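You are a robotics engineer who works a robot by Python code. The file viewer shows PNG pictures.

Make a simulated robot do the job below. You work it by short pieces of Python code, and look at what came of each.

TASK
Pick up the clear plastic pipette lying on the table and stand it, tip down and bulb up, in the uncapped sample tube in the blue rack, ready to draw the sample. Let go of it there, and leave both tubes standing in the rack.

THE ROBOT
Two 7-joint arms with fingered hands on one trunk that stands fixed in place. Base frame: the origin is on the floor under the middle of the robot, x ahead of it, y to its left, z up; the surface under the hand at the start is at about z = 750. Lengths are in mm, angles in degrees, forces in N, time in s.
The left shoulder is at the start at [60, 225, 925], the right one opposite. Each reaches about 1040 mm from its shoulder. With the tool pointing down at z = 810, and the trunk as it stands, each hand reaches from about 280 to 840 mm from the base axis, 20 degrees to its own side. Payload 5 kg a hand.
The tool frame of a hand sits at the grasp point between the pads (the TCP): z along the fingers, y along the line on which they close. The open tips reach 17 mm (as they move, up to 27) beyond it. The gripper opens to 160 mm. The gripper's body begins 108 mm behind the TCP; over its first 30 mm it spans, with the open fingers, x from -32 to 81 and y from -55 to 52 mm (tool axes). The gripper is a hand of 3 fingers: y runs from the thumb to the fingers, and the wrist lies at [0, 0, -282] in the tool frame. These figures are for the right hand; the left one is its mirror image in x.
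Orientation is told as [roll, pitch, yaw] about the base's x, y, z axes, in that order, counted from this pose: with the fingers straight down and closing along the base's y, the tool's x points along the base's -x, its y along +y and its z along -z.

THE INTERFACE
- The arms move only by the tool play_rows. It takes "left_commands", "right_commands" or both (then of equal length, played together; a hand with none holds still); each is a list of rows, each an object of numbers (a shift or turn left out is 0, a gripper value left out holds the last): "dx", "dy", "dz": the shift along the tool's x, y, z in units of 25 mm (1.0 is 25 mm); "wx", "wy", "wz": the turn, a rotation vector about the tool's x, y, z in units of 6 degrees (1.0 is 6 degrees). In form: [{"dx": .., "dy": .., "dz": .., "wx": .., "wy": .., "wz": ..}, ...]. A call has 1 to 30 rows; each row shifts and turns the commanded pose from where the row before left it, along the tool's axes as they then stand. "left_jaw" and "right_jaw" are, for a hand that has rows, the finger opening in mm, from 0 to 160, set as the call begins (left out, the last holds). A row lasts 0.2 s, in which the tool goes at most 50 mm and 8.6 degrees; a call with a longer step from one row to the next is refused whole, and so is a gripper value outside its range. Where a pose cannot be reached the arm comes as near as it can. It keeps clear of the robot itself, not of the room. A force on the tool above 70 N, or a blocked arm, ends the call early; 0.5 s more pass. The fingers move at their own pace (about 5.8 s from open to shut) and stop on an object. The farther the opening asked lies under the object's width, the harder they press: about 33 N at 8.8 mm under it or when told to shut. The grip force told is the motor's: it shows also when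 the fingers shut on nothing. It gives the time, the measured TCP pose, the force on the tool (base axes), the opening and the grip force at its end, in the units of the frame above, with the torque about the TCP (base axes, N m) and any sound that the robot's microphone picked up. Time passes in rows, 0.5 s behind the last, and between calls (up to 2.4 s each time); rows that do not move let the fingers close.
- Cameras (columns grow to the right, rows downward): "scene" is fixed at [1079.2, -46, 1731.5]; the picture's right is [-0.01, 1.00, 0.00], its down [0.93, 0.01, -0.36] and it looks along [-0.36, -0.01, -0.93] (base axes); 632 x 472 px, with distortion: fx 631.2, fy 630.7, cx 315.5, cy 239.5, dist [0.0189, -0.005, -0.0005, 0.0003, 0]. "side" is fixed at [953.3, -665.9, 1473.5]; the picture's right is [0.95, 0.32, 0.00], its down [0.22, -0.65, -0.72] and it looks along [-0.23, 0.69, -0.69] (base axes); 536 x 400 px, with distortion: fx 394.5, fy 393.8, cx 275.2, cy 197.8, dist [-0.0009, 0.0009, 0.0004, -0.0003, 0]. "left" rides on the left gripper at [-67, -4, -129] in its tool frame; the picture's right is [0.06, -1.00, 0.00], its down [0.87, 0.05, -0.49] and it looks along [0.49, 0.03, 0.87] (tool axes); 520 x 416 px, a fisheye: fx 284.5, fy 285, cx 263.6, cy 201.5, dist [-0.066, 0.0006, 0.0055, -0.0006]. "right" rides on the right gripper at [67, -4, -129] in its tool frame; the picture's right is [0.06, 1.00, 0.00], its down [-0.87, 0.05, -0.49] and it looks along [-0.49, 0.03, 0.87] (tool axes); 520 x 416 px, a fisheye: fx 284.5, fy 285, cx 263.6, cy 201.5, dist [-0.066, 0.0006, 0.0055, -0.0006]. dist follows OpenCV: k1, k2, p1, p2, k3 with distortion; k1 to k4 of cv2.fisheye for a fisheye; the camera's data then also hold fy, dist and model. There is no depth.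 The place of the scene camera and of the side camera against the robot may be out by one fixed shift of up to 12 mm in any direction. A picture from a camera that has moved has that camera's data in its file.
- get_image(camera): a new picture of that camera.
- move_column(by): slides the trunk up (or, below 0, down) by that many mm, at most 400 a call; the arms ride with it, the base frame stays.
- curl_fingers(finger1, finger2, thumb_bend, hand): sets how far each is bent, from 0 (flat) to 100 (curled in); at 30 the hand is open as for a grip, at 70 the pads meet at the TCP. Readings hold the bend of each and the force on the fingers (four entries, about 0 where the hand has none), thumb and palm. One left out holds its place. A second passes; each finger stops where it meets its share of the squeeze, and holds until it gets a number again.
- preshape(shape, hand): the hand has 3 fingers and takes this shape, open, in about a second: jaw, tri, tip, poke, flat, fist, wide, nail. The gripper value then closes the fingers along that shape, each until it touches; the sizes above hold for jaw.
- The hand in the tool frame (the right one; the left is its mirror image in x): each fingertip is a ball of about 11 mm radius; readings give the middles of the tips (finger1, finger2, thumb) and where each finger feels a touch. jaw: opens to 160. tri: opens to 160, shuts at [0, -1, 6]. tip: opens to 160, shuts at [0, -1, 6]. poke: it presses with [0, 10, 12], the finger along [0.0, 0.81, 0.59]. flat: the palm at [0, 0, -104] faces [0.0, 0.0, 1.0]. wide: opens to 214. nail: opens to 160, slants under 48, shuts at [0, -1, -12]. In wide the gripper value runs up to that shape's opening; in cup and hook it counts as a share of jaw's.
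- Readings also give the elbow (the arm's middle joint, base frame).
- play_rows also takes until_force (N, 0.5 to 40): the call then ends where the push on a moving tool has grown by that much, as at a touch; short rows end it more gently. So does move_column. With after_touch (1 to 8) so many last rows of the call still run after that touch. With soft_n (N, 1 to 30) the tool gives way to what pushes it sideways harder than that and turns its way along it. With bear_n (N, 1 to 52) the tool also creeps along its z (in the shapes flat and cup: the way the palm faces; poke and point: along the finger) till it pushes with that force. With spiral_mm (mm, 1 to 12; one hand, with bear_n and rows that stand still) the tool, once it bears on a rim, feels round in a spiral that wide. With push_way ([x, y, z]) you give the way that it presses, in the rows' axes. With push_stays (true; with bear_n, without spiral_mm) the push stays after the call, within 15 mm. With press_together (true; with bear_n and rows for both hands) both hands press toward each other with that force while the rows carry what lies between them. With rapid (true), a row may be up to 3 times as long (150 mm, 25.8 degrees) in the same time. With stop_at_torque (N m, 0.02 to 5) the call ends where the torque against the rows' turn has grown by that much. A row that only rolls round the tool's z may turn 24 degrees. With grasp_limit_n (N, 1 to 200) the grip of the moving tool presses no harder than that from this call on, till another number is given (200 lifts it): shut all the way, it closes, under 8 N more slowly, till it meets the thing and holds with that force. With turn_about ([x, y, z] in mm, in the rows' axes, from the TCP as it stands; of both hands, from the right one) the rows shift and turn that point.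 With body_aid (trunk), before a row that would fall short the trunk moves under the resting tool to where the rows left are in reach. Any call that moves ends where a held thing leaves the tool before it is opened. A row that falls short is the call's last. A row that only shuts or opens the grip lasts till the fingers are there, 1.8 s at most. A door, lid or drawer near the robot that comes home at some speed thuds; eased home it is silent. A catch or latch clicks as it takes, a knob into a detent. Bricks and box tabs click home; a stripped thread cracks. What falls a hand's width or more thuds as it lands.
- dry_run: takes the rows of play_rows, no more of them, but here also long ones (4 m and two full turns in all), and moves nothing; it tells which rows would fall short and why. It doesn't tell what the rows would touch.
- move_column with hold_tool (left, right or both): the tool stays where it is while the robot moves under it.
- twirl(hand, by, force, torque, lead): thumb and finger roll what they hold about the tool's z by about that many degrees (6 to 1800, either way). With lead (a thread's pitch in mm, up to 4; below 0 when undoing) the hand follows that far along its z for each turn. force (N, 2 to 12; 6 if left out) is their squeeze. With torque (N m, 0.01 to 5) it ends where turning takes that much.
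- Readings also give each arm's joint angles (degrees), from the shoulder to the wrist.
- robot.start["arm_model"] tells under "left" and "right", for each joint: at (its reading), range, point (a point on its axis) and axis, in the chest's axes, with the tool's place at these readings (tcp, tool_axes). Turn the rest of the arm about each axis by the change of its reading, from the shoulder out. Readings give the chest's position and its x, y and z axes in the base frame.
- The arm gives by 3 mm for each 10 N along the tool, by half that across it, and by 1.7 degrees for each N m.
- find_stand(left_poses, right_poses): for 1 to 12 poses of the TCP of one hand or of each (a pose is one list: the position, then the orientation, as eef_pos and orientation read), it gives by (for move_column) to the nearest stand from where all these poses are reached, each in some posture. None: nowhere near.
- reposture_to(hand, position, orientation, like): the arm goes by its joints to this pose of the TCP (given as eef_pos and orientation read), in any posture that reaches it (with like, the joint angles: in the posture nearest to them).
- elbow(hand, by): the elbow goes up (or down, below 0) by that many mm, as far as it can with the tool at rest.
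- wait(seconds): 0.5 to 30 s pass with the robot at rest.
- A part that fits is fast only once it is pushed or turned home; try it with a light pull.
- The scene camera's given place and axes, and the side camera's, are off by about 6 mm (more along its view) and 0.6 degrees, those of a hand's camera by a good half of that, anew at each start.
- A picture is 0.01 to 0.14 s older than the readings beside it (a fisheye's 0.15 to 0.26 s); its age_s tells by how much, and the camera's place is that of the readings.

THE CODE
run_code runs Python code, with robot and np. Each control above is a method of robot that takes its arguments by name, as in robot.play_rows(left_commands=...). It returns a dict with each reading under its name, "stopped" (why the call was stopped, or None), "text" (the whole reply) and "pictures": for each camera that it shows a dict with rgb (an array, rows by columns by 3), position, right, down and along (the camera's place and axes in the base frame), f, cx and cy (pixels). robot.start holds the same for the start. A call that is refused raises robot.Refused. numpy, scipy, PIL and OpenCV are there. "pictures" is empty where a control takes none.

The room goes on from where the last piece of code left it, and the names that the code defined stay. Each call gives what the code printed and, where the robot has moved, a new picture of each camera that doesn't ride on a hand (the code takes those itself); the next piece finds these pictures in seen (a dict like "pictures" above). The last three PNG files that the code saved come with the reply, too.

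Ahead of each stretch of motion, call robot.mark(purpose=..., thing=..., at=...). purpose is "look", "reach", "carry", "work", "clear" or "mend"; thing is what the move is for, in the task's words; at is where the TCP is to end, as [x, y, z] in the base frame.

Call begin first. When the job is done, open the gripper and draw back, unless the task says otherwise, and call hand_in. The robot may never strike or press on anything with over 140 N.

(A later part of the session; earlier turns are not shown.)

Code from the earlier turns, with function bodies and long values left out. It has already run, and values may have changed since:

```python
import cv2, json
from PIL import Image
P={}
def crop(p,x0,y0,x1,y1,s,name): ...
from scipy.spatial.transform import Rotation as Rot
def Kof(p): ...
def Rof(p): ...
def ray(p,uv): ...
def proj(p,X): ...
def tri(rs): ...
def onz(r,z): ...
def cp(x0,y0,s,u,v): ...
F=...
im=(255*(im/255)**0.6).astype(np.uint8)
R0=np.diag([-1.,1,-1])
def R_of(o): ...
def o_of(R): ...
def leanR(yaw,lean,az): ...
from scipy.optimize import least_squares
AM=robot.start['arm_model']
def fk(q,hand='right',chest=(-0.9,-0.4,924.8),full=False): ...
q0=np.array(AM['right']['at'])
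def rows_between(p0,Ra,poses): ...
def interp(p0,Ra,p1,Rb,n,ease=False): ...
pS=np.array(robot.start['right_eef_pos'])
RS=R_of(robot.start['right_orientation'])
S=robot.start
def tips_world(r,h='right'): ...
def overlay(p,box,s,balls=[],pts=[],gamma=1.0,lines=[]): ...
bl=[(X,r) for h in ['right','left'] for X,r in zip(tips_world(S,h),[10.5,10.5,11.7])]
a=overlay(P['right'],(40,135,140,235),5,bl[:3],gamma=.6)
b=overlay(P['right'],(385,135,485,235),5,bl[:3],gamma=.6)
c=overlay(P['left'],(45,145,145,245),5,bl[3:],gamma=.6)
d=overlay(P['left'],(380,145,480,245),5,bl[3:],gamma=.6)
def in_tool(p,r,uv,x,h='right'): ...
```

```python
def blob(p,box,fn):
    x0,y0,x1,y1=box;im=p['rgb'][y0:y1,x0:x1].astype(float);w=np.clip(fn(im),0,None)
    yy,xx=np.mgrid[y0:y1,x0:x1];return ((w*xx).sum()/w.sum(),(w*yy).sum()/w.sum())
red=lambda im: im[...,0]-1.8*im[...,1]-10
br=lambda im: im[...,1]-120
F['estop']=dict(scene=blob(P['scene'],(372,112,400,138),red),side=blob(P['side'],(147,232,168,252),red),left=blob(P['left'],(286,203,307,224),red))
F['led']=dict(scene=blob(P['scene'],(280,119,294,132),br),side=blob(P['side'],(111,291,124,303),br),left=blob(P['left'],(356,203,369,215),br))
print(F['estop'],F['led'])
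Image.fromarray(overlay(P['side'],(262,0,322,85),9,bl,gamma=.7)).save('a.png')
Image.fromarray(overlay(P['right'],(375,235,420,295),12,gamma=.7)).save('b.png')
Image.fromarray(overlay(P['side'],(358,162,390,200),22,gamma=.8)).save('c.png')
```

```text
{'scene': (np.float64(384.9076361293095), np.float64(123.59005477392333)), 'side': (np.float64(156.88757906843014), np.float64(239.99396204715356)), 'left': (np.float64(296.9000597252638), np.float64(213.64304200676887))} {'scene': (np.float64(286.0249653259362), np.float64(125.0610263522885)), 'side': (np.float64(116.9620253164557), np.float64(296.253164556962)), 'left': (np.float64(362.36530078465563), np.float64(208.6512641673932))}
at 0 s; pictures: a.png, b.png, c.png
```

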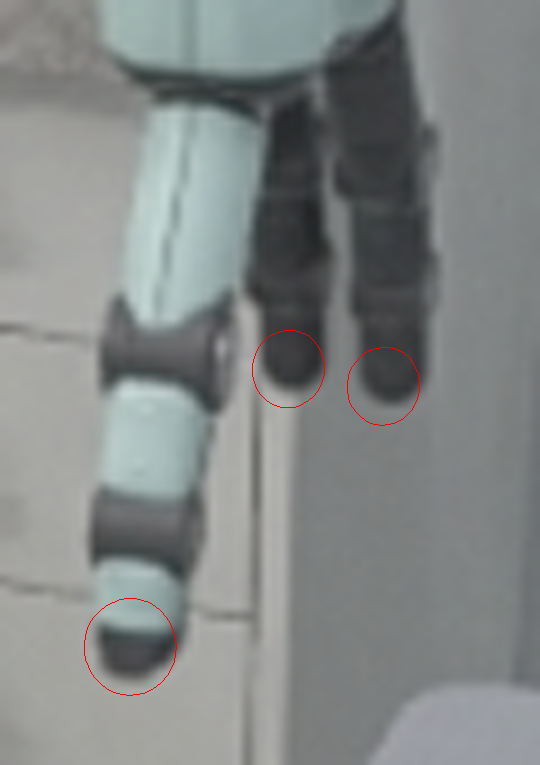

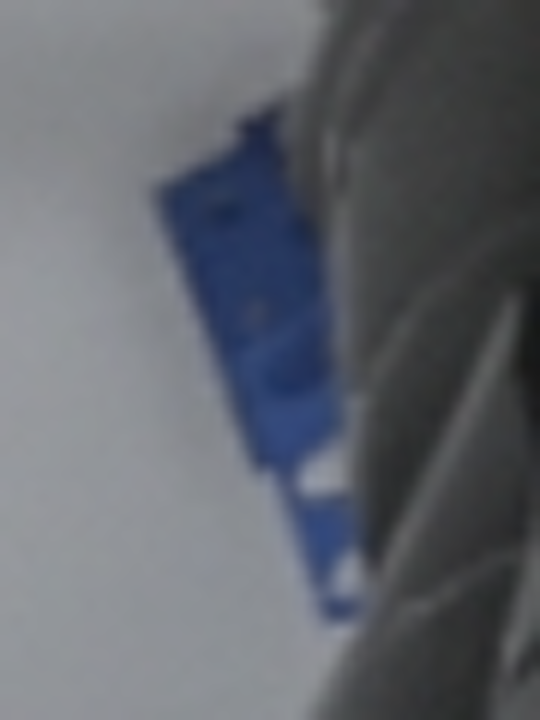

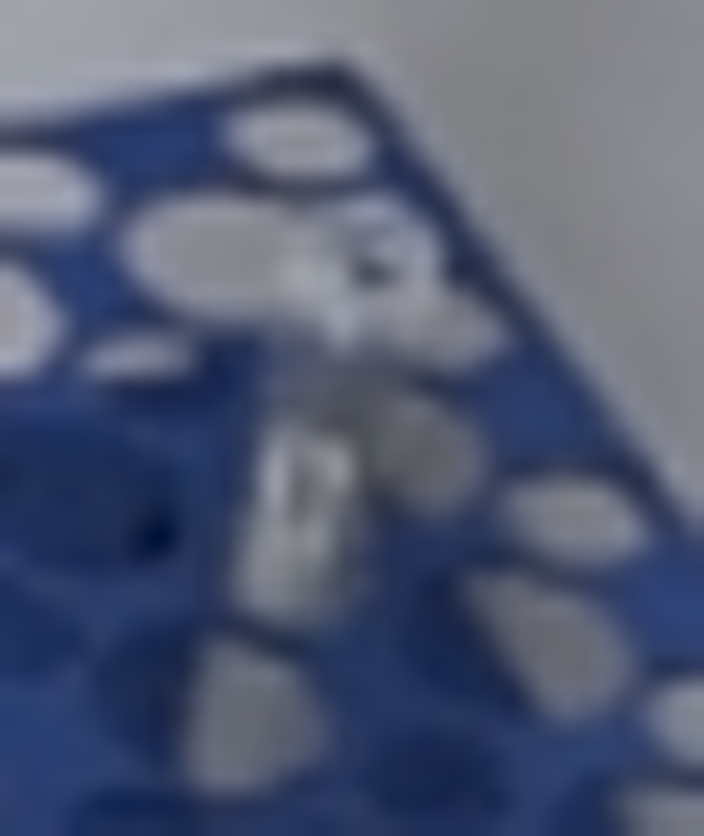

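```python
TR=tips_world(S,'right');TL=tips_world(S,'left')
F['c2']['right']=cp(375,235,12,325,628)
F['mouth']['side']=cp(358,162,22,358,258)
OBS=[]  # (cam, picture, name or known point, uv, sigma px)
for k,v in F.items():
    for c,uv in v.items(): OBS.append((c,P[c],k,uv,0.6))
KN=[('scene',TR[2],cp(0,55,8,88,356),1.5),('scene',TR[1],cp(125,65,8,610-320,375),1.2),('scene',TR[0],cp(125,65,8,628-320,203),1.2),('scene',TL[2],cp(450,90,8,960-800,362),1.2),
('side',TR[2],cp(85,120,7,208,808),1.2),('side',TR[0],cp(85,120,7,639,217),1),('side',TR[1],cp(85,120,7,754,243),1),
('side',TL[2],cp(262,0,9,137,637),.8),('side',TL[1],cp(262,0,9,294,357),.8),('side',TL[0],cp(262,0,9,392,372),.8),
('right',TR[2],cp(40,135,5,320,182),3),('right',TR[0],cp(385,135,5,184,141),3),('right',TR[1],cp(385,135,5,117,373),3),
('left',TL[0],cp(45,145,5,300,168),3),('left',TL[1],cp(45,145,5,368,385),3),('left',TL[2],cp(380,145,5,168,195),3)]
OBS+=[(c,P[c],X,uv,s) for c,X,uv,s in KN]
CAMS=['scene','side','right','left']
def corr(p,v):
    q=dict(p);R=Rof(p);q['position']=np.array(p['position'])+R@v[:3];R2=R@Rot.from_rotvec(v[3:],degrees=True).as_matrix()
    q['right'],q['down'],q['along']=R2.T;return q
def bundle(OBS,extra=None,verbose=True):
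    names=sorted({o[2] for o in OBS if isinstance(o[2],str)})
    X0=[tri([ray(o[1],o[3]) for o in OBS if isinstance(o[2],str) and o[2]==n])[0] for n in names]
    def un(x): return {c:x[6*i:6*i+6] for i,c in enumerate(CAMS)},{n:x[24+3*i:27+3*i] for i,n in enumerate(names)}
    def res(x):
        C,X=un(x);r=[]
        for c,p,n,uv,s in OBS: r+=list((proj(corr(p,C[c]),X[n] if isinstance(n,str) else n)[0]-uv)/s)
        for c in CAMS: r+=list(C[c]/(np.array([7,7,10,.5,.5,.5]) if c in('scene','side') else np.array([2.5,2.5,4,.3,.3,.3])))
        r+=[(X['c1'][2]-X['c2'][2])/1.,(X['c3'][2]-X['c2'][2])/1.,(X['bulb_end'][2]-X['neck'][2]-1)/1,(X['neck'][2]-X['tip'][2]-3)/2,(X['neck'][2]-756)/5]
        if extra: r+=extra(X)
        return np.array(r)
    s=least_squares(res,np.r_[np.zeros(24),np.ravel(X0)]);C,X=un(s.x)
    sd=un(np.sqrt(np.diag(np.linalg.inv(s.jac.T@s.jac))))[1]
    if verbose:
        print('rms',np.sqrt(np.mean(s.fun**2)),'max',np.abs(s.fun).max())
        for c in C: print(c,C[c])
        for n in X: print(n,X[n],sd[n])
    return C,X
C,X=bundle(OBS)
u=X['tip']-X['bulb_end'];print(np.linalg.norm(u),np.degrees(np.arctan2(u[1],u[0])))
```

```text
rms 0.5592354371862014 max 1.8718862097879452
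scene [ -3.8    1.76 -16.76   0.42   0.15   0.43]
side [  3.24   1.46 -11.48  -0.31  -0.4    0.15]
right [ 0.79  3.86  7.17 -0.27 -0.13  0.21]
left [ 2.34 -1.12 -0.34  0.23  0.17 -0.04]
bulb_end [ 848.82 -322.57  757.52] [1.48 1.18 2.16]
c1 [972.13 -21.83 803.84] [1.5  1.55 2.43]
c2 [1051.06   31.11  804.  ] [1.61 1.74 2.38]
c3 [933.04 199.91 803.94] [1.55 2.17 2.49]
cap [870.7  142.28 854.15] [1.45 1.98 2.99]
estop [170.94 131.71 271.43] [5.87 3.55 8.87]
led [ 171.82 -136.17  264.65] [5.54 2.87 8.42]
mouth [942.14 103.42 851.48] [1.42 1.89 2.94]
neck [ 882.3  -293.85  756.53] [1.51 1.18 2.11]
tip [ 959.95 -225.36  752.5 ] [1.62 1.27 2.31]
147.73019153086977 41.17970050954695
at 0 s; pictures: none, as the robot has not moved
```

```python
lo,hi=np.array(AM['right']['range']).T
def ik(p,R,q,chest=(-0.9,-0.4,924.8)):
    def res(x):
        pp,RR=fk(x,chest=chest);return np.r_[pp-p,5*Rot.from_matrix(RR@R.T).as_rotvec(degrees=True),0.05*(x-q)*np.array([2,2,2,1,1,1,.5])]
    s=least_squares(res,np.clip(q,lo+.01,hi-.01),bounds=(lo,hi));return s.x,np.linalg.norm(s.fun[:6])
def graspR(yaw,along,across):
    a=np.radians(41.2);u=np.array([np.cos(a),np.sin(a),0]);v=np.array([-np.sin(a),np.cos(a),0])
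    return Rot.from_rotvec(-u*across,degrees=True).as_matrix()@Rot.from_rotvec(-v*along,degrees=True).as_matrix()@R_of([0,0,yaw])
def finalR(phi,dip,sx=1):
    a=np.radians(phi);d=np.radians(dip);n=np.array([np.cos(a),np.sin(a),0]);up=np.array([0,0,1.])
    z=n*np.cos(d)-up*np.sin(d);x=sx*(up*np.cos(d)+n*np.sin(d));return np.array([x,np.cross(z,x),z]).T
def swing_twist(Ra,Rb,s,sign,s2=None):
    ax=np.cross(Ra[:,2],Rb[:,2]);ang=np.arctan2(np.linalg.norm(ax),Ra[:,2]@Rb[:,2]);ax/=np.linalg.norm(ax)
    Rs=Rot.from_rotvec(ax*ang).as_matrix()@Ra;M=Rs.T@Rb;tw=np.arctan2(M[1,0],M[0,0])
    if sign and np.sign(tw)!=sign: tw+=sign*2*np.pi
    return Rot.from_rotvec(ax*ang*s).as_matrix()@Ra@Rot.from_rotvec([0,0,tw*(s if s2 is None else s2)]).as_matrix(),np.degrees(tw)
G=np.array([865.5,-308.2,765])
for name,yaw,sx,sign in [('A',41.2,1,1),('B',-138.8,-1,0)]:
  for phi in [20,45]:
    Rg=graspR(yaw,7,15);Rf=finalR(phi,7,sx)
    path=interp(pS,RS,G+[-8,0,60],Rg,5)+[(G,Rg),(G+[-8,0,50],Rg)]
    for s in np.linspace(0,1,13)[1:]:
        path.append(((G+[-8,0,50])*(1-s)+np.array([935,98,1010])*s+np.array([-30,0,50])*np.sin(np.pi*s),swing_twist(Rg,Rf,s,sign)[0]))
    path+=[(np.array([935,98,945]),Rf),(np.array([935,98,880]),Rf)]
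    print(name,phi,'twist',swing_twist(Rg,Rf,1,sign)[1],Rg[:,2])
    q=q0.copy()
    for i,(p,R) in enumerate(path):
        q,e=ik(p,R,q)
        if i in(2,4,5,9,12,15,18,20):print(i,q.round(0),round(e,1))
    print(robot.dry_run(right_commands=rows_between(pS,RS,path))['text'])
```

```text
A 20 twist 211.3550703318116 [ 0.26 -0.11 -0.96]
2 [  -8.   48.  -14.   41.  -46.  100. -147.] 0.0
4 [  -4.   61.  -12.   33.  -40.   84. -156.] 0.0
5 [  -3.   64.  -12.   35.  -38.   76. -152.] 0.0
9 [-12.  44.  -9.  63. -34.  52. -82.] 0.0
12 [-19.  39.  -8.  75. -36.  28.  -9.] 0.0
15 [-34.  45. -25.  78. -40.  -0.  74.] 0.2
18 [-39.  59. -32.  70.   0. -23. 109.] 0.0
20 [-36.  68. -31.  73.   9. -38. 111.] 0.0
every row is in reach
right fingertips at the last pose, as now bent (base frame): [[974.0, 17.0, 895.0], [971.0, 16.0, 865.0], [909.0, 187.0, 881.0]]
A 45 twist 190.13443472204372 [ 0.26 -0.11 -0.96]
2 [  -8.   48.  -14.   41.  -46.  100. -147.] 0.0
4 [  -4.   61.  -12.   33.  -40.   84. -156.] 0.0
5 [  -3.   64.  -12.   35.  -38.   76. -152.] 0.0
9 [  -9.   46.   -8.   57.  -24.   59. -100.] 0.0
12 [-10.  41.  -4.  66.  -3.  40. -56.] 0.0
15 [ -8.  45.   5.  68.  31.  23. -32.] 0.0
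18 [ -6.  58.  15.  57.  76.  23. -34.] 0.0
20 [ -2.  67.  15.  61.  97.  29. -65.] 0.0
every row is in reach
right fingertips at the last pose, as now bent (base frame): [[1005.0, 41.0, 895.0], [1003.0, 39.0, 865.0], [874.0, 167.0, 881.0]]
B 20 twist -148.6449296681884 [ 0.26 -0.11 -0.96]
2 [ -7.  44. -15.  47. -35.  92. -39.] 0.0
4 [ -5.  61. -16.  33. -37.  84.  23.] 0.1
5 [ -4.  65. -15.  35. -35.  76.  27.] 0.0
9 [-13.  44. -11.  63. -32.  52.   7.] 0.0
12 [-19.  39.  -7.  75. -37.  28.  -9.] 0.0
15 [-34.  45. -25.  78. -52.  -0.  -4.] 0.3
18 [-43.  61. -40.  70.  -6. -24. -58.] 0.0
20 [-40.  71. -39.  73.   7. -38. -60.] 0.0
every row is in reach
right fingertips at the last pose, as now bent (base frame): [[909.0, 185.0, 866.0], [913.0, 186.0, 895.0], [971.0, 14.0, 880.0]]
B 45 twist -169.8655652779563 [ 0.26 -0.11 -0.96]
2 [ -7.  44. -15.  47. -35.  92. -39.] 0.0
4 [ -5.  61. -16.  33. -37.  84.  23.] 0.1
5 [ -4.  65. -15.  35. -35.  76.  27.] 0.0
9 [ -9.  46. -10.  57. -22.  59. -11.] 0.0
12 [-10.  41.  -3.  66.  -4.  40. -56.] 0.0
15 [  -6.   45.    8.   68.   25.   22. -118.] 0.0
18 [   6.   65.   46.   57.   17.    9. -172.] 0.2
20 [  15.   80.   60.   61.   -1.    3. -172.] 0.1
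every row is in reach
right fingertips at the last pose, as now bent (base frame): [[875.0, 166.0, 866.0], [878.0, 168.0, 895.0], [1004.0, 37.0, 880.0]]
at 0 s; pictures: scene, side
```

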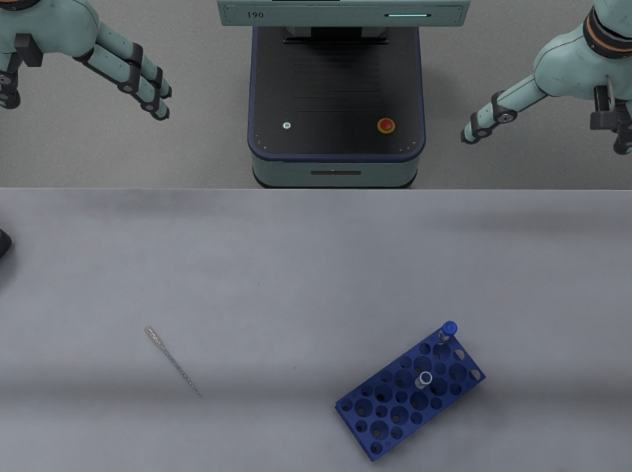

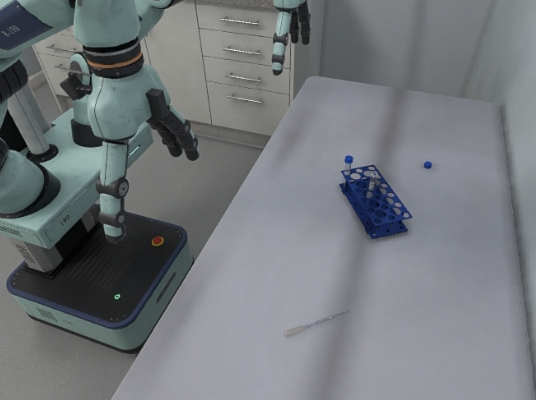

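```python
cmd=[pS.copy(),RS.copy()]
def brief(r):
    print('stopped:',r['stopped'],'t',r['time_s'])
    for k in r:
        if k.startswith('right_') or k=='chest position' or 'sound' in k: print(' ',k,np.array(r[k]).tolist())
def go(poses,**kw):
    r=robot.play_rows(right_commands=rows_between(cmd[0],cmd[1],poses),**kw)
    if r['stopped']: cmd[:]=[np.array(r['right_eef_pos'],float),R_of(r['right_orientation'])]
    else: cmd[:]=[np.array(poses[-1][0],float),poses[-1][1]]
    return r
Rg=graspR(41.2,5,15)
H=np.array([864,-307,815.])
robot.mark(purpose='reach',thing='clear plastic pipette',at=H.tolist())
r1=go(interp(cmd[0],cmd[1],H,Rg,22,ease=True),right_jaw=28)
print(r1['text'])
P1={c:robot.get_image(camera=c)['pictures'][c] for c in ['scene','side','right']}
b1=[(x,10.5) for x in tips_world(r1)]
Image.fromarray(overlay(corr(P1['right'],C['right']),(130,60,400,380),4,b1,[X['bulb_end'],X['neck'],X['tip']],gamma=.8)).save('a.png')
```

```text
time_s: 4.8
left_eef_pos: [678.9, 232.7, 1067.6]
left_orientation: [0.0, 0.1, 0.0]
left_force: [-0.2, -0.2, 0.1]
left_torque: [0.01, -0.04, 0.0]
left_width: 160.0
left_gripper_force: 0.1
left_shape: jaw
left_bend: [30.0, 30.0, 30.0]
left_finger forces: [0.1, 0.0, 0.0, 0.1, 0.0, 0.1]
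left_fingertips: [[-14.6, 90.7, 6.4], [14.3, 91.4, 5.5], [0.1, -92.4, 4.9]]
left_joint angles: [-18.9, 45.2, -23.9, 28.3, -58.3, 141.2, 35.5]
left_elbow: [360.9, 232.8, 1195.6]
right_eef_pos: [863.7, -306.8, 817.0]
right_orientation: [-14.8, -4.8, 42.3]
right_force: [-0.4, 0.2, 0.1]
right_torque: [0.02, 0.01, 0.02]
right_width: 27.9
right_gripper_force: 0.1
right_shape: jaw
right_bend: [63.0, 63.0, 63.0]
right_finger forces: [0.1, 0.1, 0.1, 0.0, 0.1, 0.0]
right_fingertips: [[14.9, 24.0, 6.3], [-13.6, 24.5, 5.6], [-0.1, -26.3, 5.3]]
right_joint angles: [-1.7, 67.9, -3.1, 19.9, -53.4, 94.3, -159.6]
right_elbow: [447.2, -256.1, 1035.0]
right joints allow a turn about the tool's z of: [330.0, -10.0]
trunk travel left (down, up): [-313.0, 277.0]
chest position: [-1.0, -0.5, 924.8]
chest axes: [[1.0, 0.0, 0.0], [0.0, 1.0, 0.0001], [0.0, -0.0001, 1.0]]
at 5 s; pictures: scene, side, a.png
```

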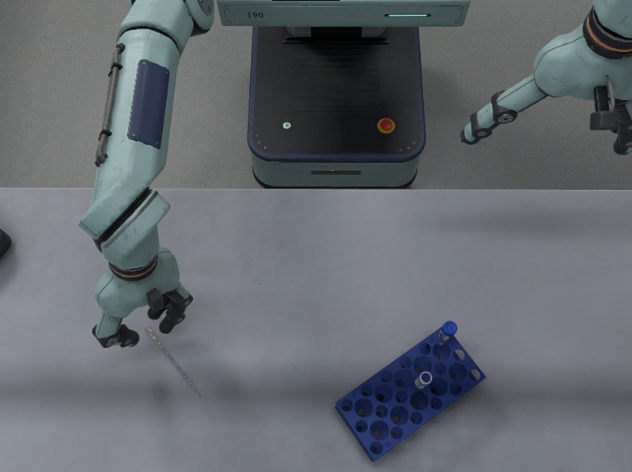

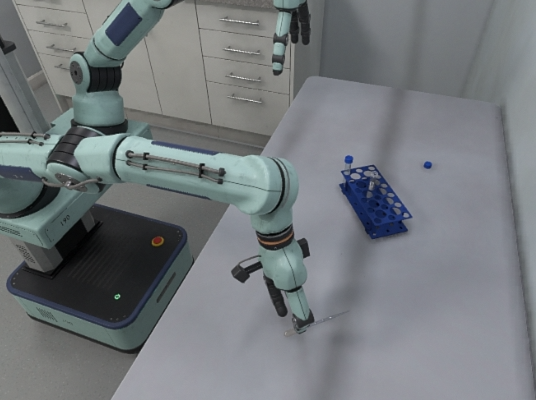

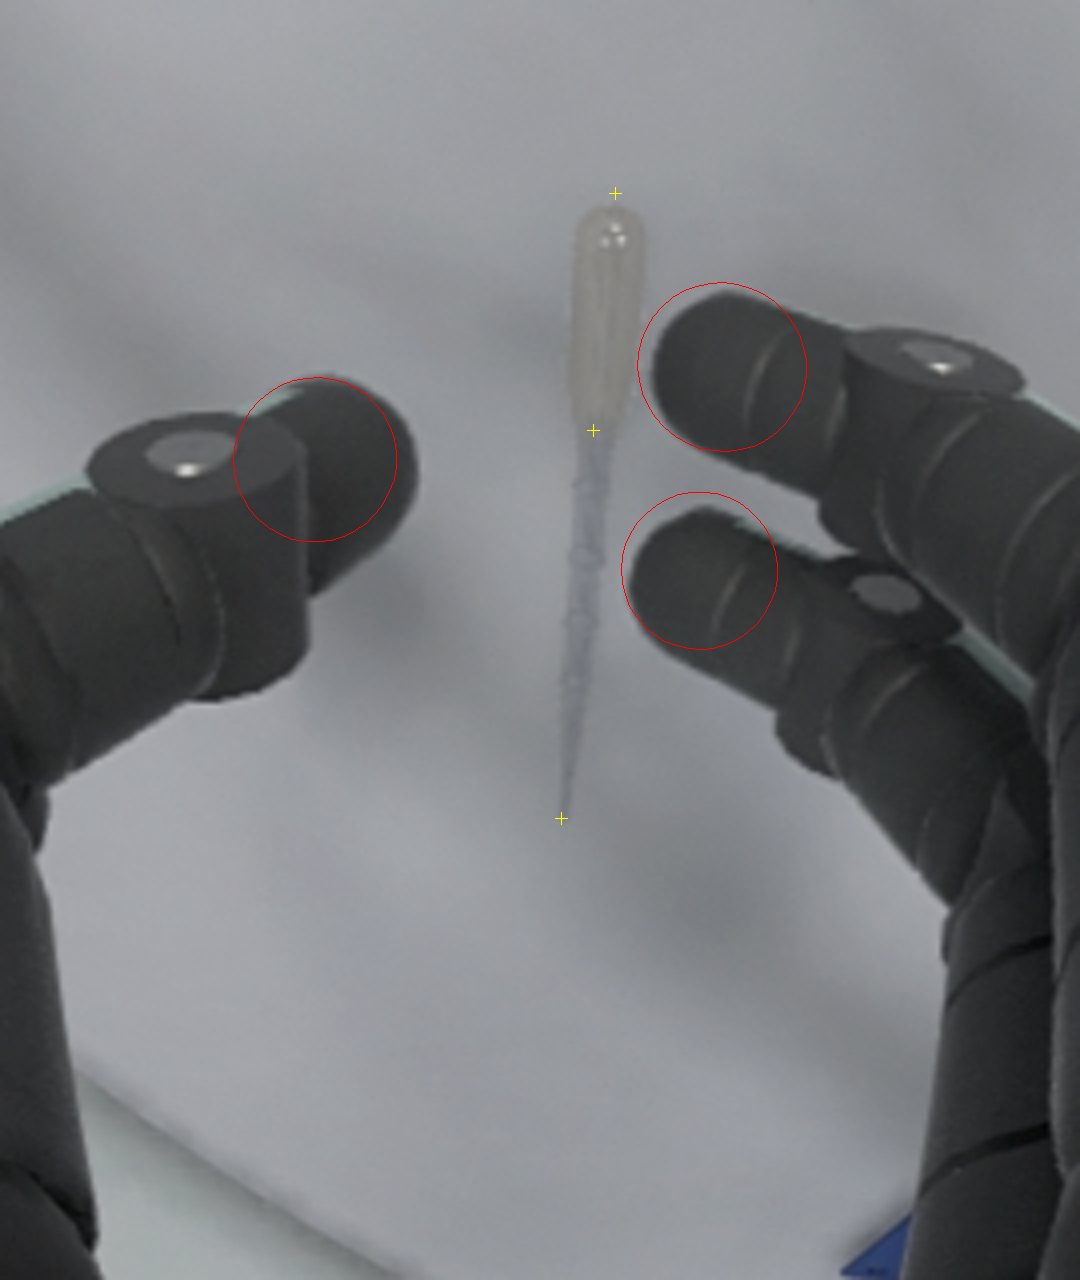

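```python
robot.mark(purpose='reach',thing='clear plastic pipette',at=[865,-308,765])
r2=robot.curl_fingers(finger1=77,finger2=75,thumb_bend=59,hand='right')
brief(r2)
rr=robot.get_image(camera='right');print(rr.keys())
P2={c:robot.get_image(camera=c)['pictures'][c] for c in ['scene','side','right']}
b1=[(x,10.5) for x in tips_world(r2)];print(tips_world(r2))
Image.fromarray(overlay(corr(P2['right'],C['right']),(110,80,380,300),4,b1,[X['bulb_end'],X['neck'],X['tip']],gamma=.7)).save('a.png')
Image.fromarray(np.vstack([overlay(corr(PP['scene'],C['scene']),(80,280,210,360),8,gamma=.6) for PP in (P1,P2)])).save('b.png')
```

```text
stopped: None t 5.7
  right_eef_pos [863.9, -306.5, 817.0]
  right_orientation [-14.8, -4.8, 42.3]
  right_force [0.2, -0.4, 0.4]
  right_mean force [-0.16, -0.05, 0.06]
  right_torque [0.01, -0.04, -0.03]
  right_width 19.9
  right_gripper_force 0.0
  right_shape fingers
  right_bend [77.0, 75.0, 59.0]
  right_finger forces [0.0, 0.1, 0.0, 0.0, 0.0, 0.1]
  right_fingertips [[14.9, -3.5, -3.8], [-15.3, 0.3, -1.0], [-0.1, -33.9, 4.8]]
  right_joint angles [-1.7, 67.9, -3.1, 19.9, -53.4, 94.3, -159.5]
  right_elbow [447.2, -256.1, 1035.0]
  chest position [-0.9, -0.4, 924.8]
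dict_keys(['stopped', 'text', 'taken', 'pictures'])
[[ 854.26 -318.53  820.31]
 [ 874.75 -295.89  819.17]
 [ 886.61 -331.81  821.01]]
at 6 s; pictures: scene, side, a.png, b.png
```

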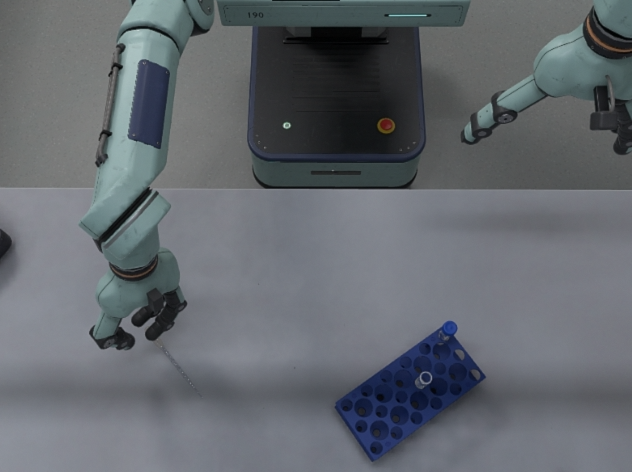

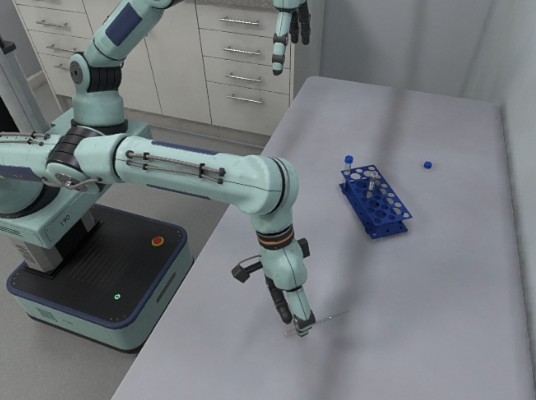

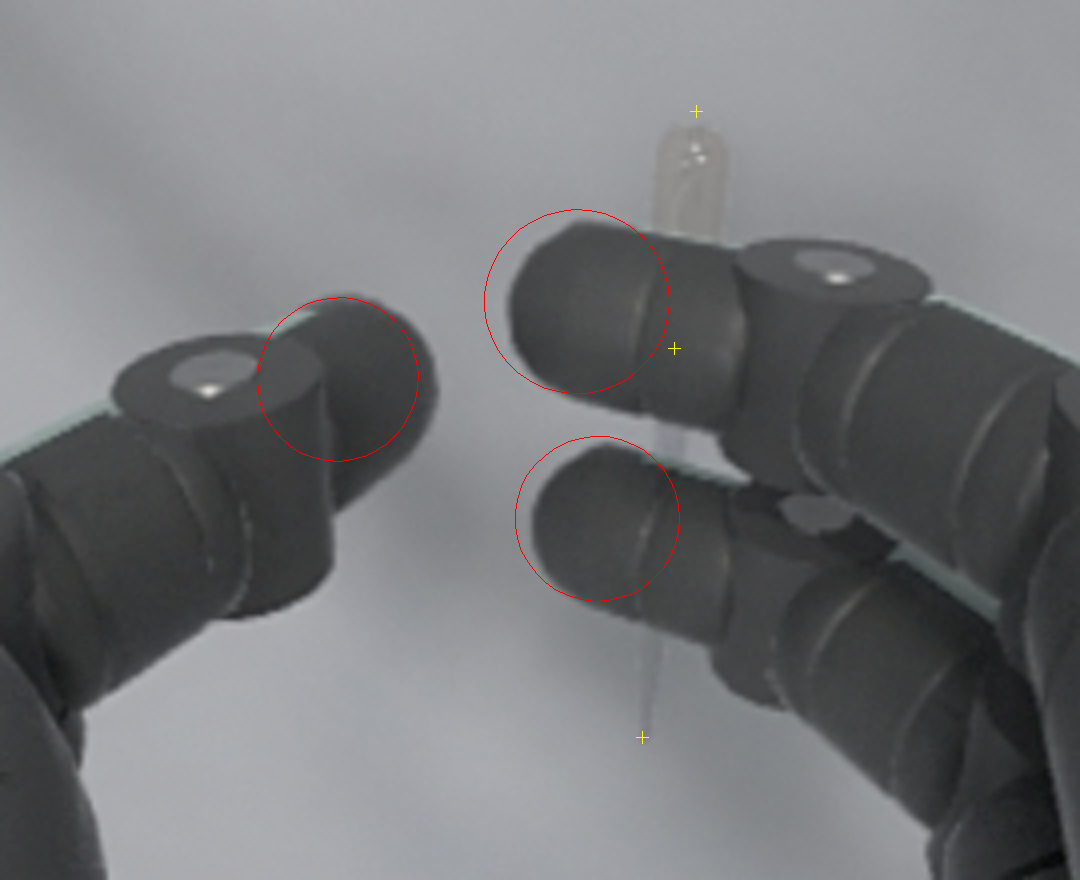

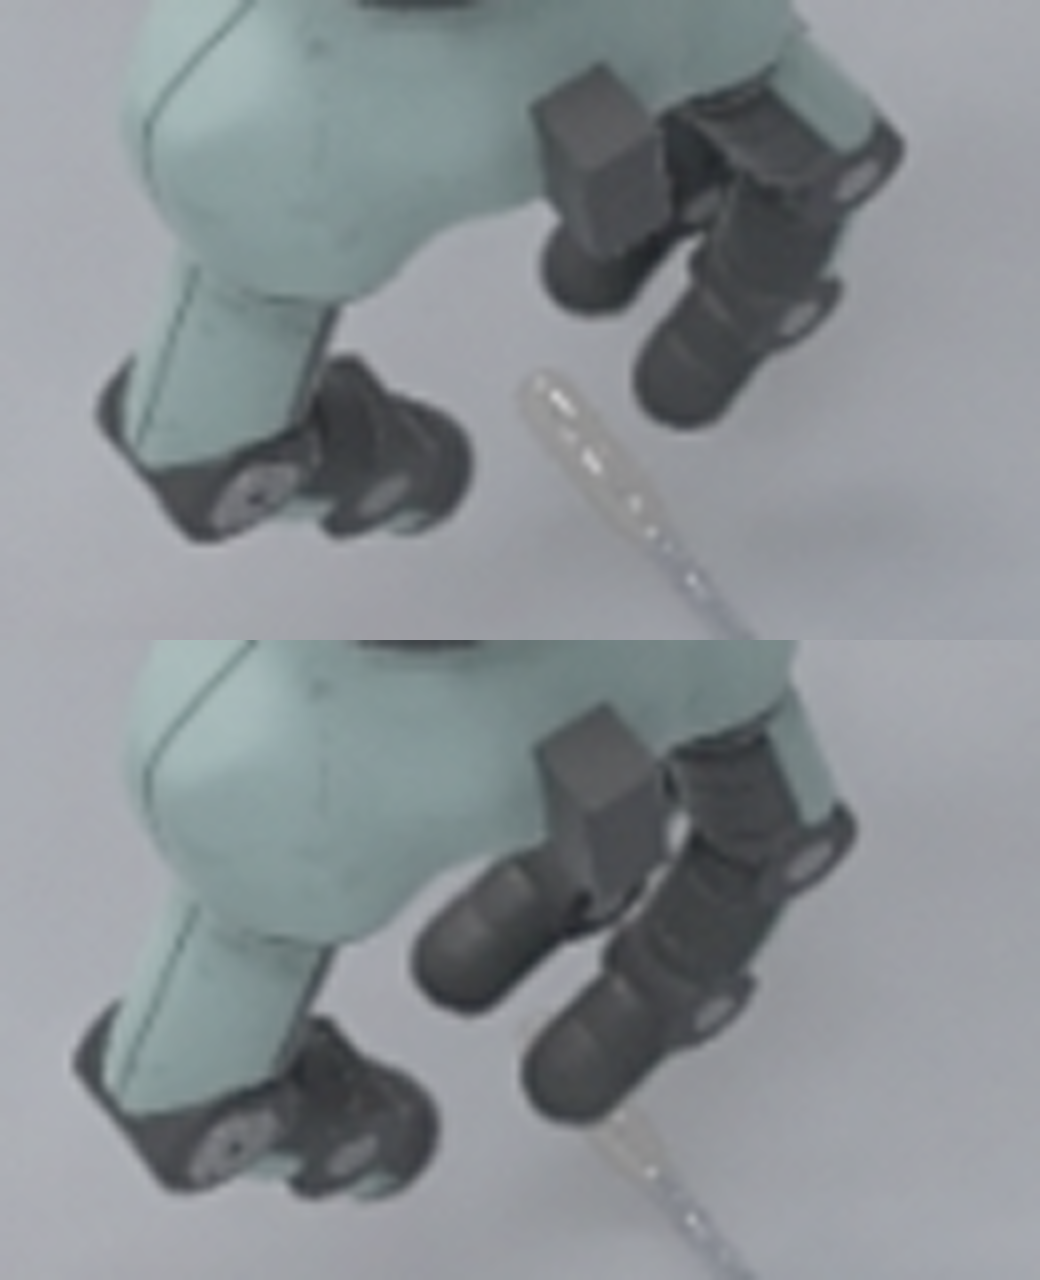

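```python
T1=tips_world(r1);T2=tips_world(r2)
OBS2=OBS+[('right',P1['right'],'bulb_end',cp(130,60,4,612,204),.7),('right',P1['right'],'neck',cp(130,60,4,596,432),1),('right',P1['right'],'tip',cp(130,60,4,564,823),.7)]
OBS2+=[('right',P1['right'],T1[i],cp(130,60,4,*uv),1.5) for i,uv in enumerate([(733,372),(704,582),(329,463)])]
OBS2+=[('right',P2['right'],T2[i],cp(110,80,4,*uv),1.5) for i,uv in enumerate([(598,309),(612,525),(349,382)])]
OBS2+=[('scene',P1['scene'],T1[i],cp(80,280,8,*uv),.8) for i,uv in enumerate([(595,265),(688,377),(415,462)])]
OBS2+=[('scene',P2['scene'],T2[i],cp(80,280,8,*uv),.8) for i,uv in enumerate([(468,318),(577,430),(381,490)])]
C,X=bundle(OBS2)
u=X['tip']-X['bulb_end'];Lp=np.linalg.norm(u);az=np.degrees(np.arctan2(u[1],u[0]));u/=Lp;print(Lp,az)
# rectified top view of the pipette
def rectify(p,o,e1,e2,r1_,r2_,s):
    a=np.arange(r1_[0],r1_[1],1/s);b=np.arange(r2_[0],r2_[1],1/s);A,B=np.meshgrid(a,b)
    U=proj(p,o+A.reshape(-1,1)*e1+B.reshape(-1,1)*e2).reshape(*A.shape,2).astype(np.float32)
    return cv2.remap(p['rgb'],U[...,0],U[...,1],cv2.INTER_CUBIC)
v=np.cross([0,0,1],u);v/=np.linalg.norm(v)
ims=[]
for p in [corr(P1['right'],C['right']),corr(P['scene'],C['scene'])]:
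    d=X['neck']-p['position'];e2=np.cross(u,d);e2/=np.linalg.norm(e2)
    im=rectify(p,X['bulb_end'],u,e2,(-10,160),(-15,15),8).astype(float);m=np.median(im,axis=0,keepdims=True)
    im=np.clip(128+(im-cv2.blur(im[[0,-1]].mean(0,keepdims=True),(51,1)))*4,0,255).astype(np.uint8)
    for k in range(0,160,10): cv2.line(im,((k+10)*8,0),((k+10)*8,40),(255,0,0),1)
    ims.append(im)
Image.fromarray(np.vstack(ims)).save('a.png')
pc=corr(P2['right'],C['right'])
print('dip f',in_tool(pc,r2,cp(110,80,4,835,266),27),'dip t',in_tool(pc,r2,cp(110,80,4,213,373),13))
print('dip f',in_tool(corr(P1['right'],C['right']),r1,cp(130,60,4,938,356),27))
```

```text
rms 0.6084020377824805 max 1.8500762817810568
scene [ -2.95   1.01 -16.83   0.37   0.06   0.49]
side [  3.07   1.07 -11.7   -0.32  -0.37   0.1 ]
right [-0.93  2.63  5.94 -0.49 -0.05  0.22]
left [ 2.16 -1.04 -0.49  0.28  0.28 -0.06]
bulb_end [ 849.96 -323.27  759.54] [0.58 0.49 1.28]
c1 [972.49 -22.9  805.7 ] [0.96 1.09 1.88]
c2 [1051.3    30.04  805.91] [1.   1.15 1.79]
c3 [933.58 198.36 805.8 ] [1.2  1.56 1.95]
cap [871.2  141.13 855.4 ] [1.19 1.54 2.72]
estop [173.46 129.77 273.66] [5.39 3.29 8.01]
led [ 174.3  -137.57  267.12] [5.04 2.53 7.52]
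mouth [942.52 102.3  852.85] [1.07 1.42 2.64]
neck [ 882.43 -294.77  758.2 ] [0.67 0.58 1.18]
tip [ 960.2  -225.9   754.48] [0.78 0.68 1.13]
147.16820222988815 41.453183784970754
dip f [ 27.    20.64 -18.9 ] dip t [ 13.   -43.   -21.12]
dip f [ 27.    41.64 -16.16]
at 6 s; pictures: a.png
```

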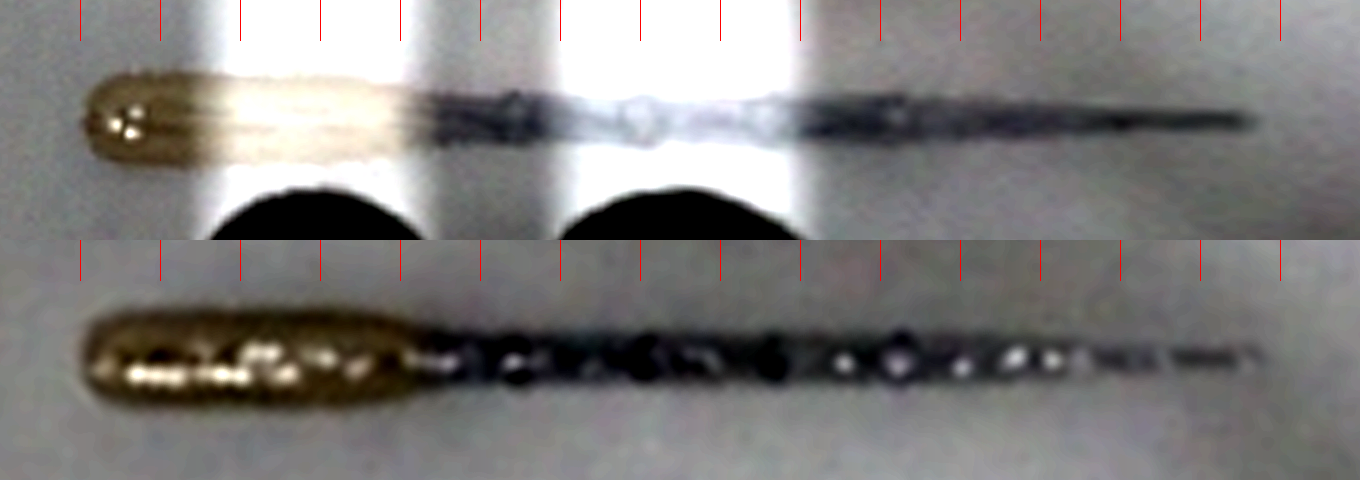

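```python
F1=np.array([15,-3.6,-3.8]);F2=np.array([-15,0.4,-1.0]);TH=np.array([0,-33.9,4.9]);FM=(F1+F2)/2
e1=(F2-F1)/np.linalg.norm(F2-F1);w=FM-TH;w-=e1*(w@e1);dT=np.linalg.norm(w);e2=w/dT;e3=np.cross(e1,e2)
uh=np.array([u[0],u[1],0]);uh/=np.linalg.norm(uh);vh=np.cross([0,0,1],uh)
a=np.arcsin(1.8/dT);v2=vh*np.cos(a)-np.array([0,0,1])*np.sin(a)
Rg=np.array([uh,v2,np.cross(uh,v2)]).T@np.array([e1,e2,e3])
B=X['bulb_end']+u*22
FMw=B+vh*18.3;FMw[2]=752.5+10.5
Gp=FMw-Rg@FM
print(B,Gp,o_of(Rg),Rg[:,2],np.linalg.norm(Gp-282*Rg[:,2]-[59,-225,925]))
robot.mark(purpose='reach',thing='clear plastic pipette',at=Gp.tolist())
r3=robot.curl_fingers(thumb_bend=54,hand='right')
cmd[:]=[np.array(r3['right_eef_pos']),R_of(r3['right_orientation'])]
p0=cmd[0].copy();Hh=Gp+[0,0,12]
path=[]
for i,(p,R) in enumerate(interp(p0,cmd[1],Hh,Rg,6,ease=True)+[(Hh.copy(),Rg)]*2):
    s=(i+1)/8;s=0.5-0.5*np.cos(np.pi*s);p=p.copy();p[2]=p0[2]*(1-s)+Hh[2]*s;path.append((p,R))
r4=go(path,grasp_limit_n=6);brief(r4);print(tips_world(r4))
def snap(): return {c:corr(robot.get_image(camera=c)['pictures'][c],C[c]) for c in ['scene','side','right']}
P4=snap()
Image.fromarray(overlay(P4['right'],(110,80,350,360),4,[],[X['bulb_end'],X['neck'],X['tip']],gamma=.7)).save('a.png')
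Image.fromarray(overlay(P4['scene'],(90,280,220,410),7,gamma=.6)).save('b.png')
print([(np.round((t-B)@uh,1),np.round((t-B)@vh,1)) for t in tips_world(r4)])
```

```text
[ 866.44 -308.72  758.79] [ 854.09 -294.08  760.28] [-15.88  -7.2   35.63] [ 0.26 -0.15 -0.95] 730.5027656097506
stopped: None t 8.5
  right_eef_pos [853.1, -293.9, 772.1]
  right_orientation [-16.1, -7.3, 35.9]
  right_force [0.5, 0.1, 0.3]
  right_torque [0.02, -0.03, -0.01]
  right_width 28.8
  right_gripper_force 0.1
  right_shape fingers
  right_bend [77.0, 75.0, 54.0]
  right_finger forces [0.1, 0.0, 0.1, 0.0, 0.0, 0.0]
  right_fingertips [[14.9, -3.5, -3.8], [-15.3, 0.3, -1.0], [-0.5, -42.3, 4.9]]
  right_joint angles [-2.0, 60.4, -2.2, 43.6, -50.9, 74.2, -136.3]
  right_elbow [429.1, -271.7, 1083.5]
  chest position [-0.9, -0.4, 924.8]
[[ 842.01 -304.78  774.79]
 [ 864.97 -284.61  774.91]
 [ 877.41 -328.15  779.13]]
[(np.float64(-15.7), np.float64(19.1)), (np.float64(14.9), np.float64(19.0)), (np.float64(-4.6), np.float64(-21.8))]
at 8 s; pictures: scene, side, a.png, b.png
```

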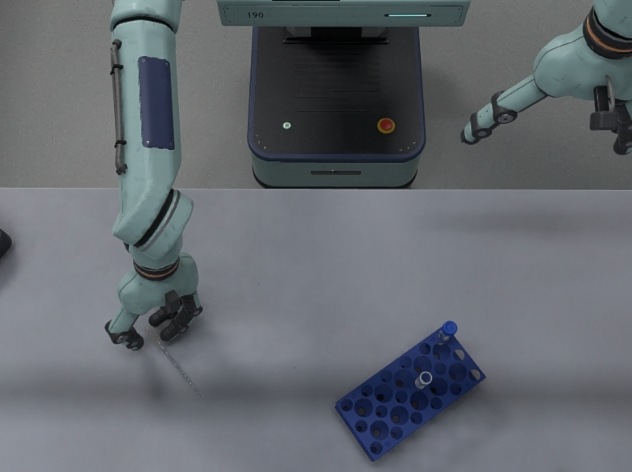

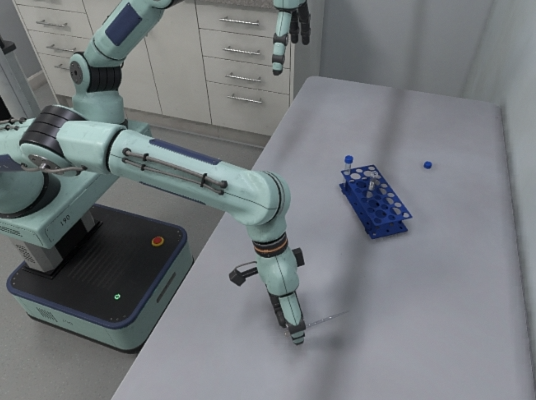

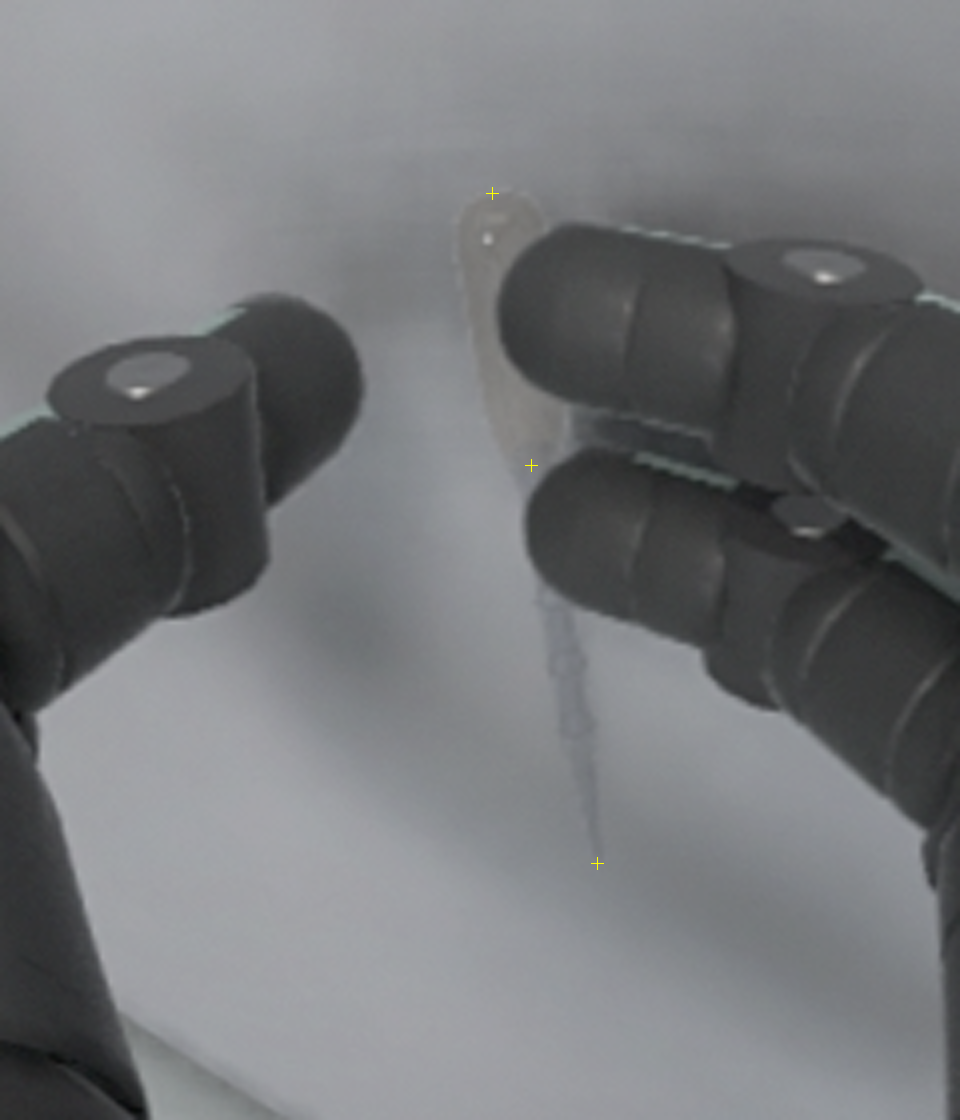

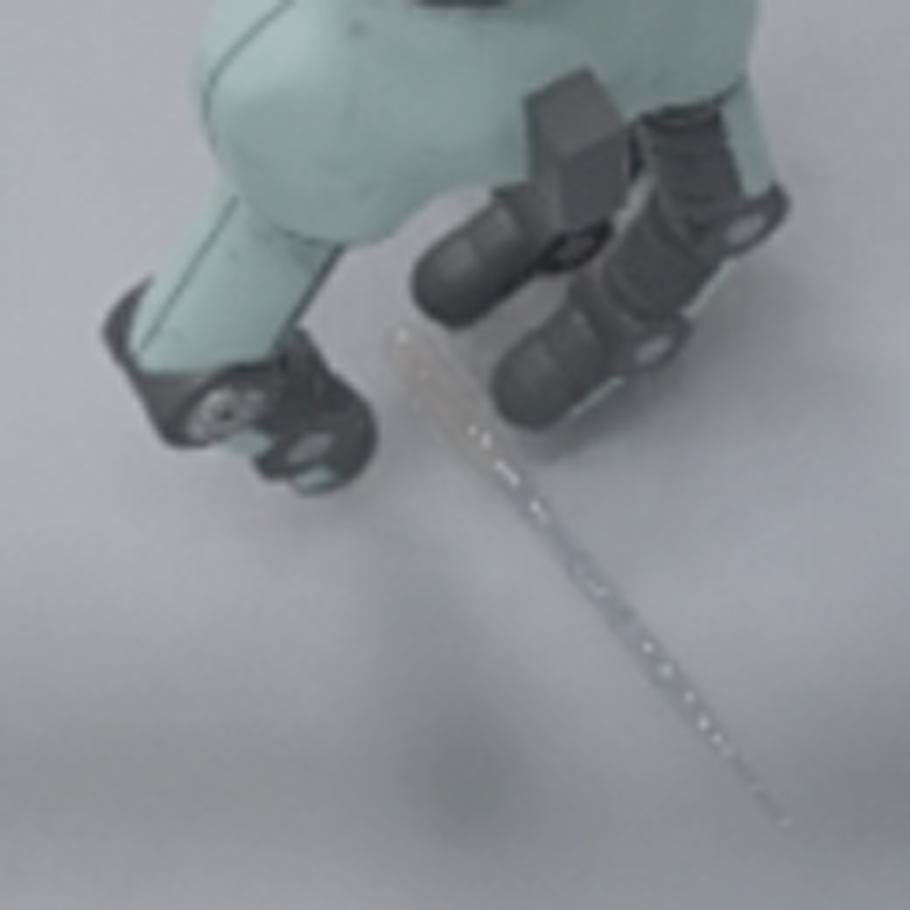

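```python
p0=cmd[0].copy()
dz=np.cumsum([3,3,2]+[1.2]*10)
r5=go([(p0+[0,0,-d]-vh*0.7*min(1,d/8)+uh*0.4*min(1,d/8),Rg) for d in dz],until_force=2.5)
print(r5['text']);print(tips_world(r5))
P5=snap()
Image.fromarray(overlay(P5['right'],(110,80,350,360),4,[],[X['bulb_end'],X['neck'],X['tip']],gamma=.7)).save('a.png')
Image.fromarray(overlay(P5['scene'],(90,280,220,410),7,gamma=.6)).save('b.png')
print([(np.round((t-B)@uh,1),np.round((t-B)@vh,1)) for t in tips_world(r5)])
```

```text
time_s: 11.2
left_eef_pos: [678.9, 232.8, 1067.6]
left_orientation: [0.0, 0.1, 0.0]
left_force: [-0.2, 0.3, -0.3]
left_torque: [0.0, -0.01, 0.02]
left_width: 160.0
left_gripper_force: 0.0
left_shape: jaw
left_bend: [30.0, 30.0, 30.0]
left_finger forces: [0.1, 0.1, 0.1, 0.0, 0.1, 0.1]
left_fingertips: [[-14.6, 90.7, 6.4], [14.3, 91.4, 5.5], [0.1, -92.4, 4.9]]
left_joint angles: [-18.9, 45.3, -23.9, 28.3, -58.3, 141.2, 35.5]
left_elbow: [360.9, 232.8, 1195.6]
right_eef_pos: [855.1, -293.3, 758.0]
right_orientation: [-16.2, -7.2, 35.9]
right_force: [0.5, -0.1, 2.3]
right_torque: [0.02, -0.06, 0.01]
right_width: 28.1
right_gripper_force: 1.4
right_shape: fingers
right_bend: [77.0, 75.0, 54.0]
right_finger forces: [0.2, 1.9, 0.0, 0.0, 0.0, 0.0]
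right_fingertips: [[15.3, -4.1, -3.8], [-15.2, -1.3, -1.7], [-0.5, -42.3, 4.9]]
right_touch: [-, [-9.8, 3.9, 8.5], -]
right_joint angles: [-1.6, 61.0, -2.1, 44.5, -50.6, 72.4, -135.2]
right_elbow: [430.9, -271.8, 1079.5]
right joints allow a turn about the tool's z of: [340.0, -40.0]
trunk travel left (down, up): [-313.0, 277.0]
chest position: [-1.0, -0.4, 924.8]
chest axes: [[1.0, 0.0, 0.0], [0.0, 1.0, 0.0], [0.0, 0.0, 1.0]]
stopped in row 11 (right hand): the force on the tool changed by as much as was asked; the commanded pose now lies on the row's line, as far along as the tool got
[[ 844.   -304.88  760.84]
 [ 867.57 -285.23  761.88]
 [ 879.4  -327.54  765.1 ]]
[(np.float64(-14.3), np.float64(17.7)), (np.float64(16.4), np.float64(16.9)), (np.float64(-2.7), np.float64(-22.7))]
at 11 s; pictures: scene, side, a.png, b.png
```

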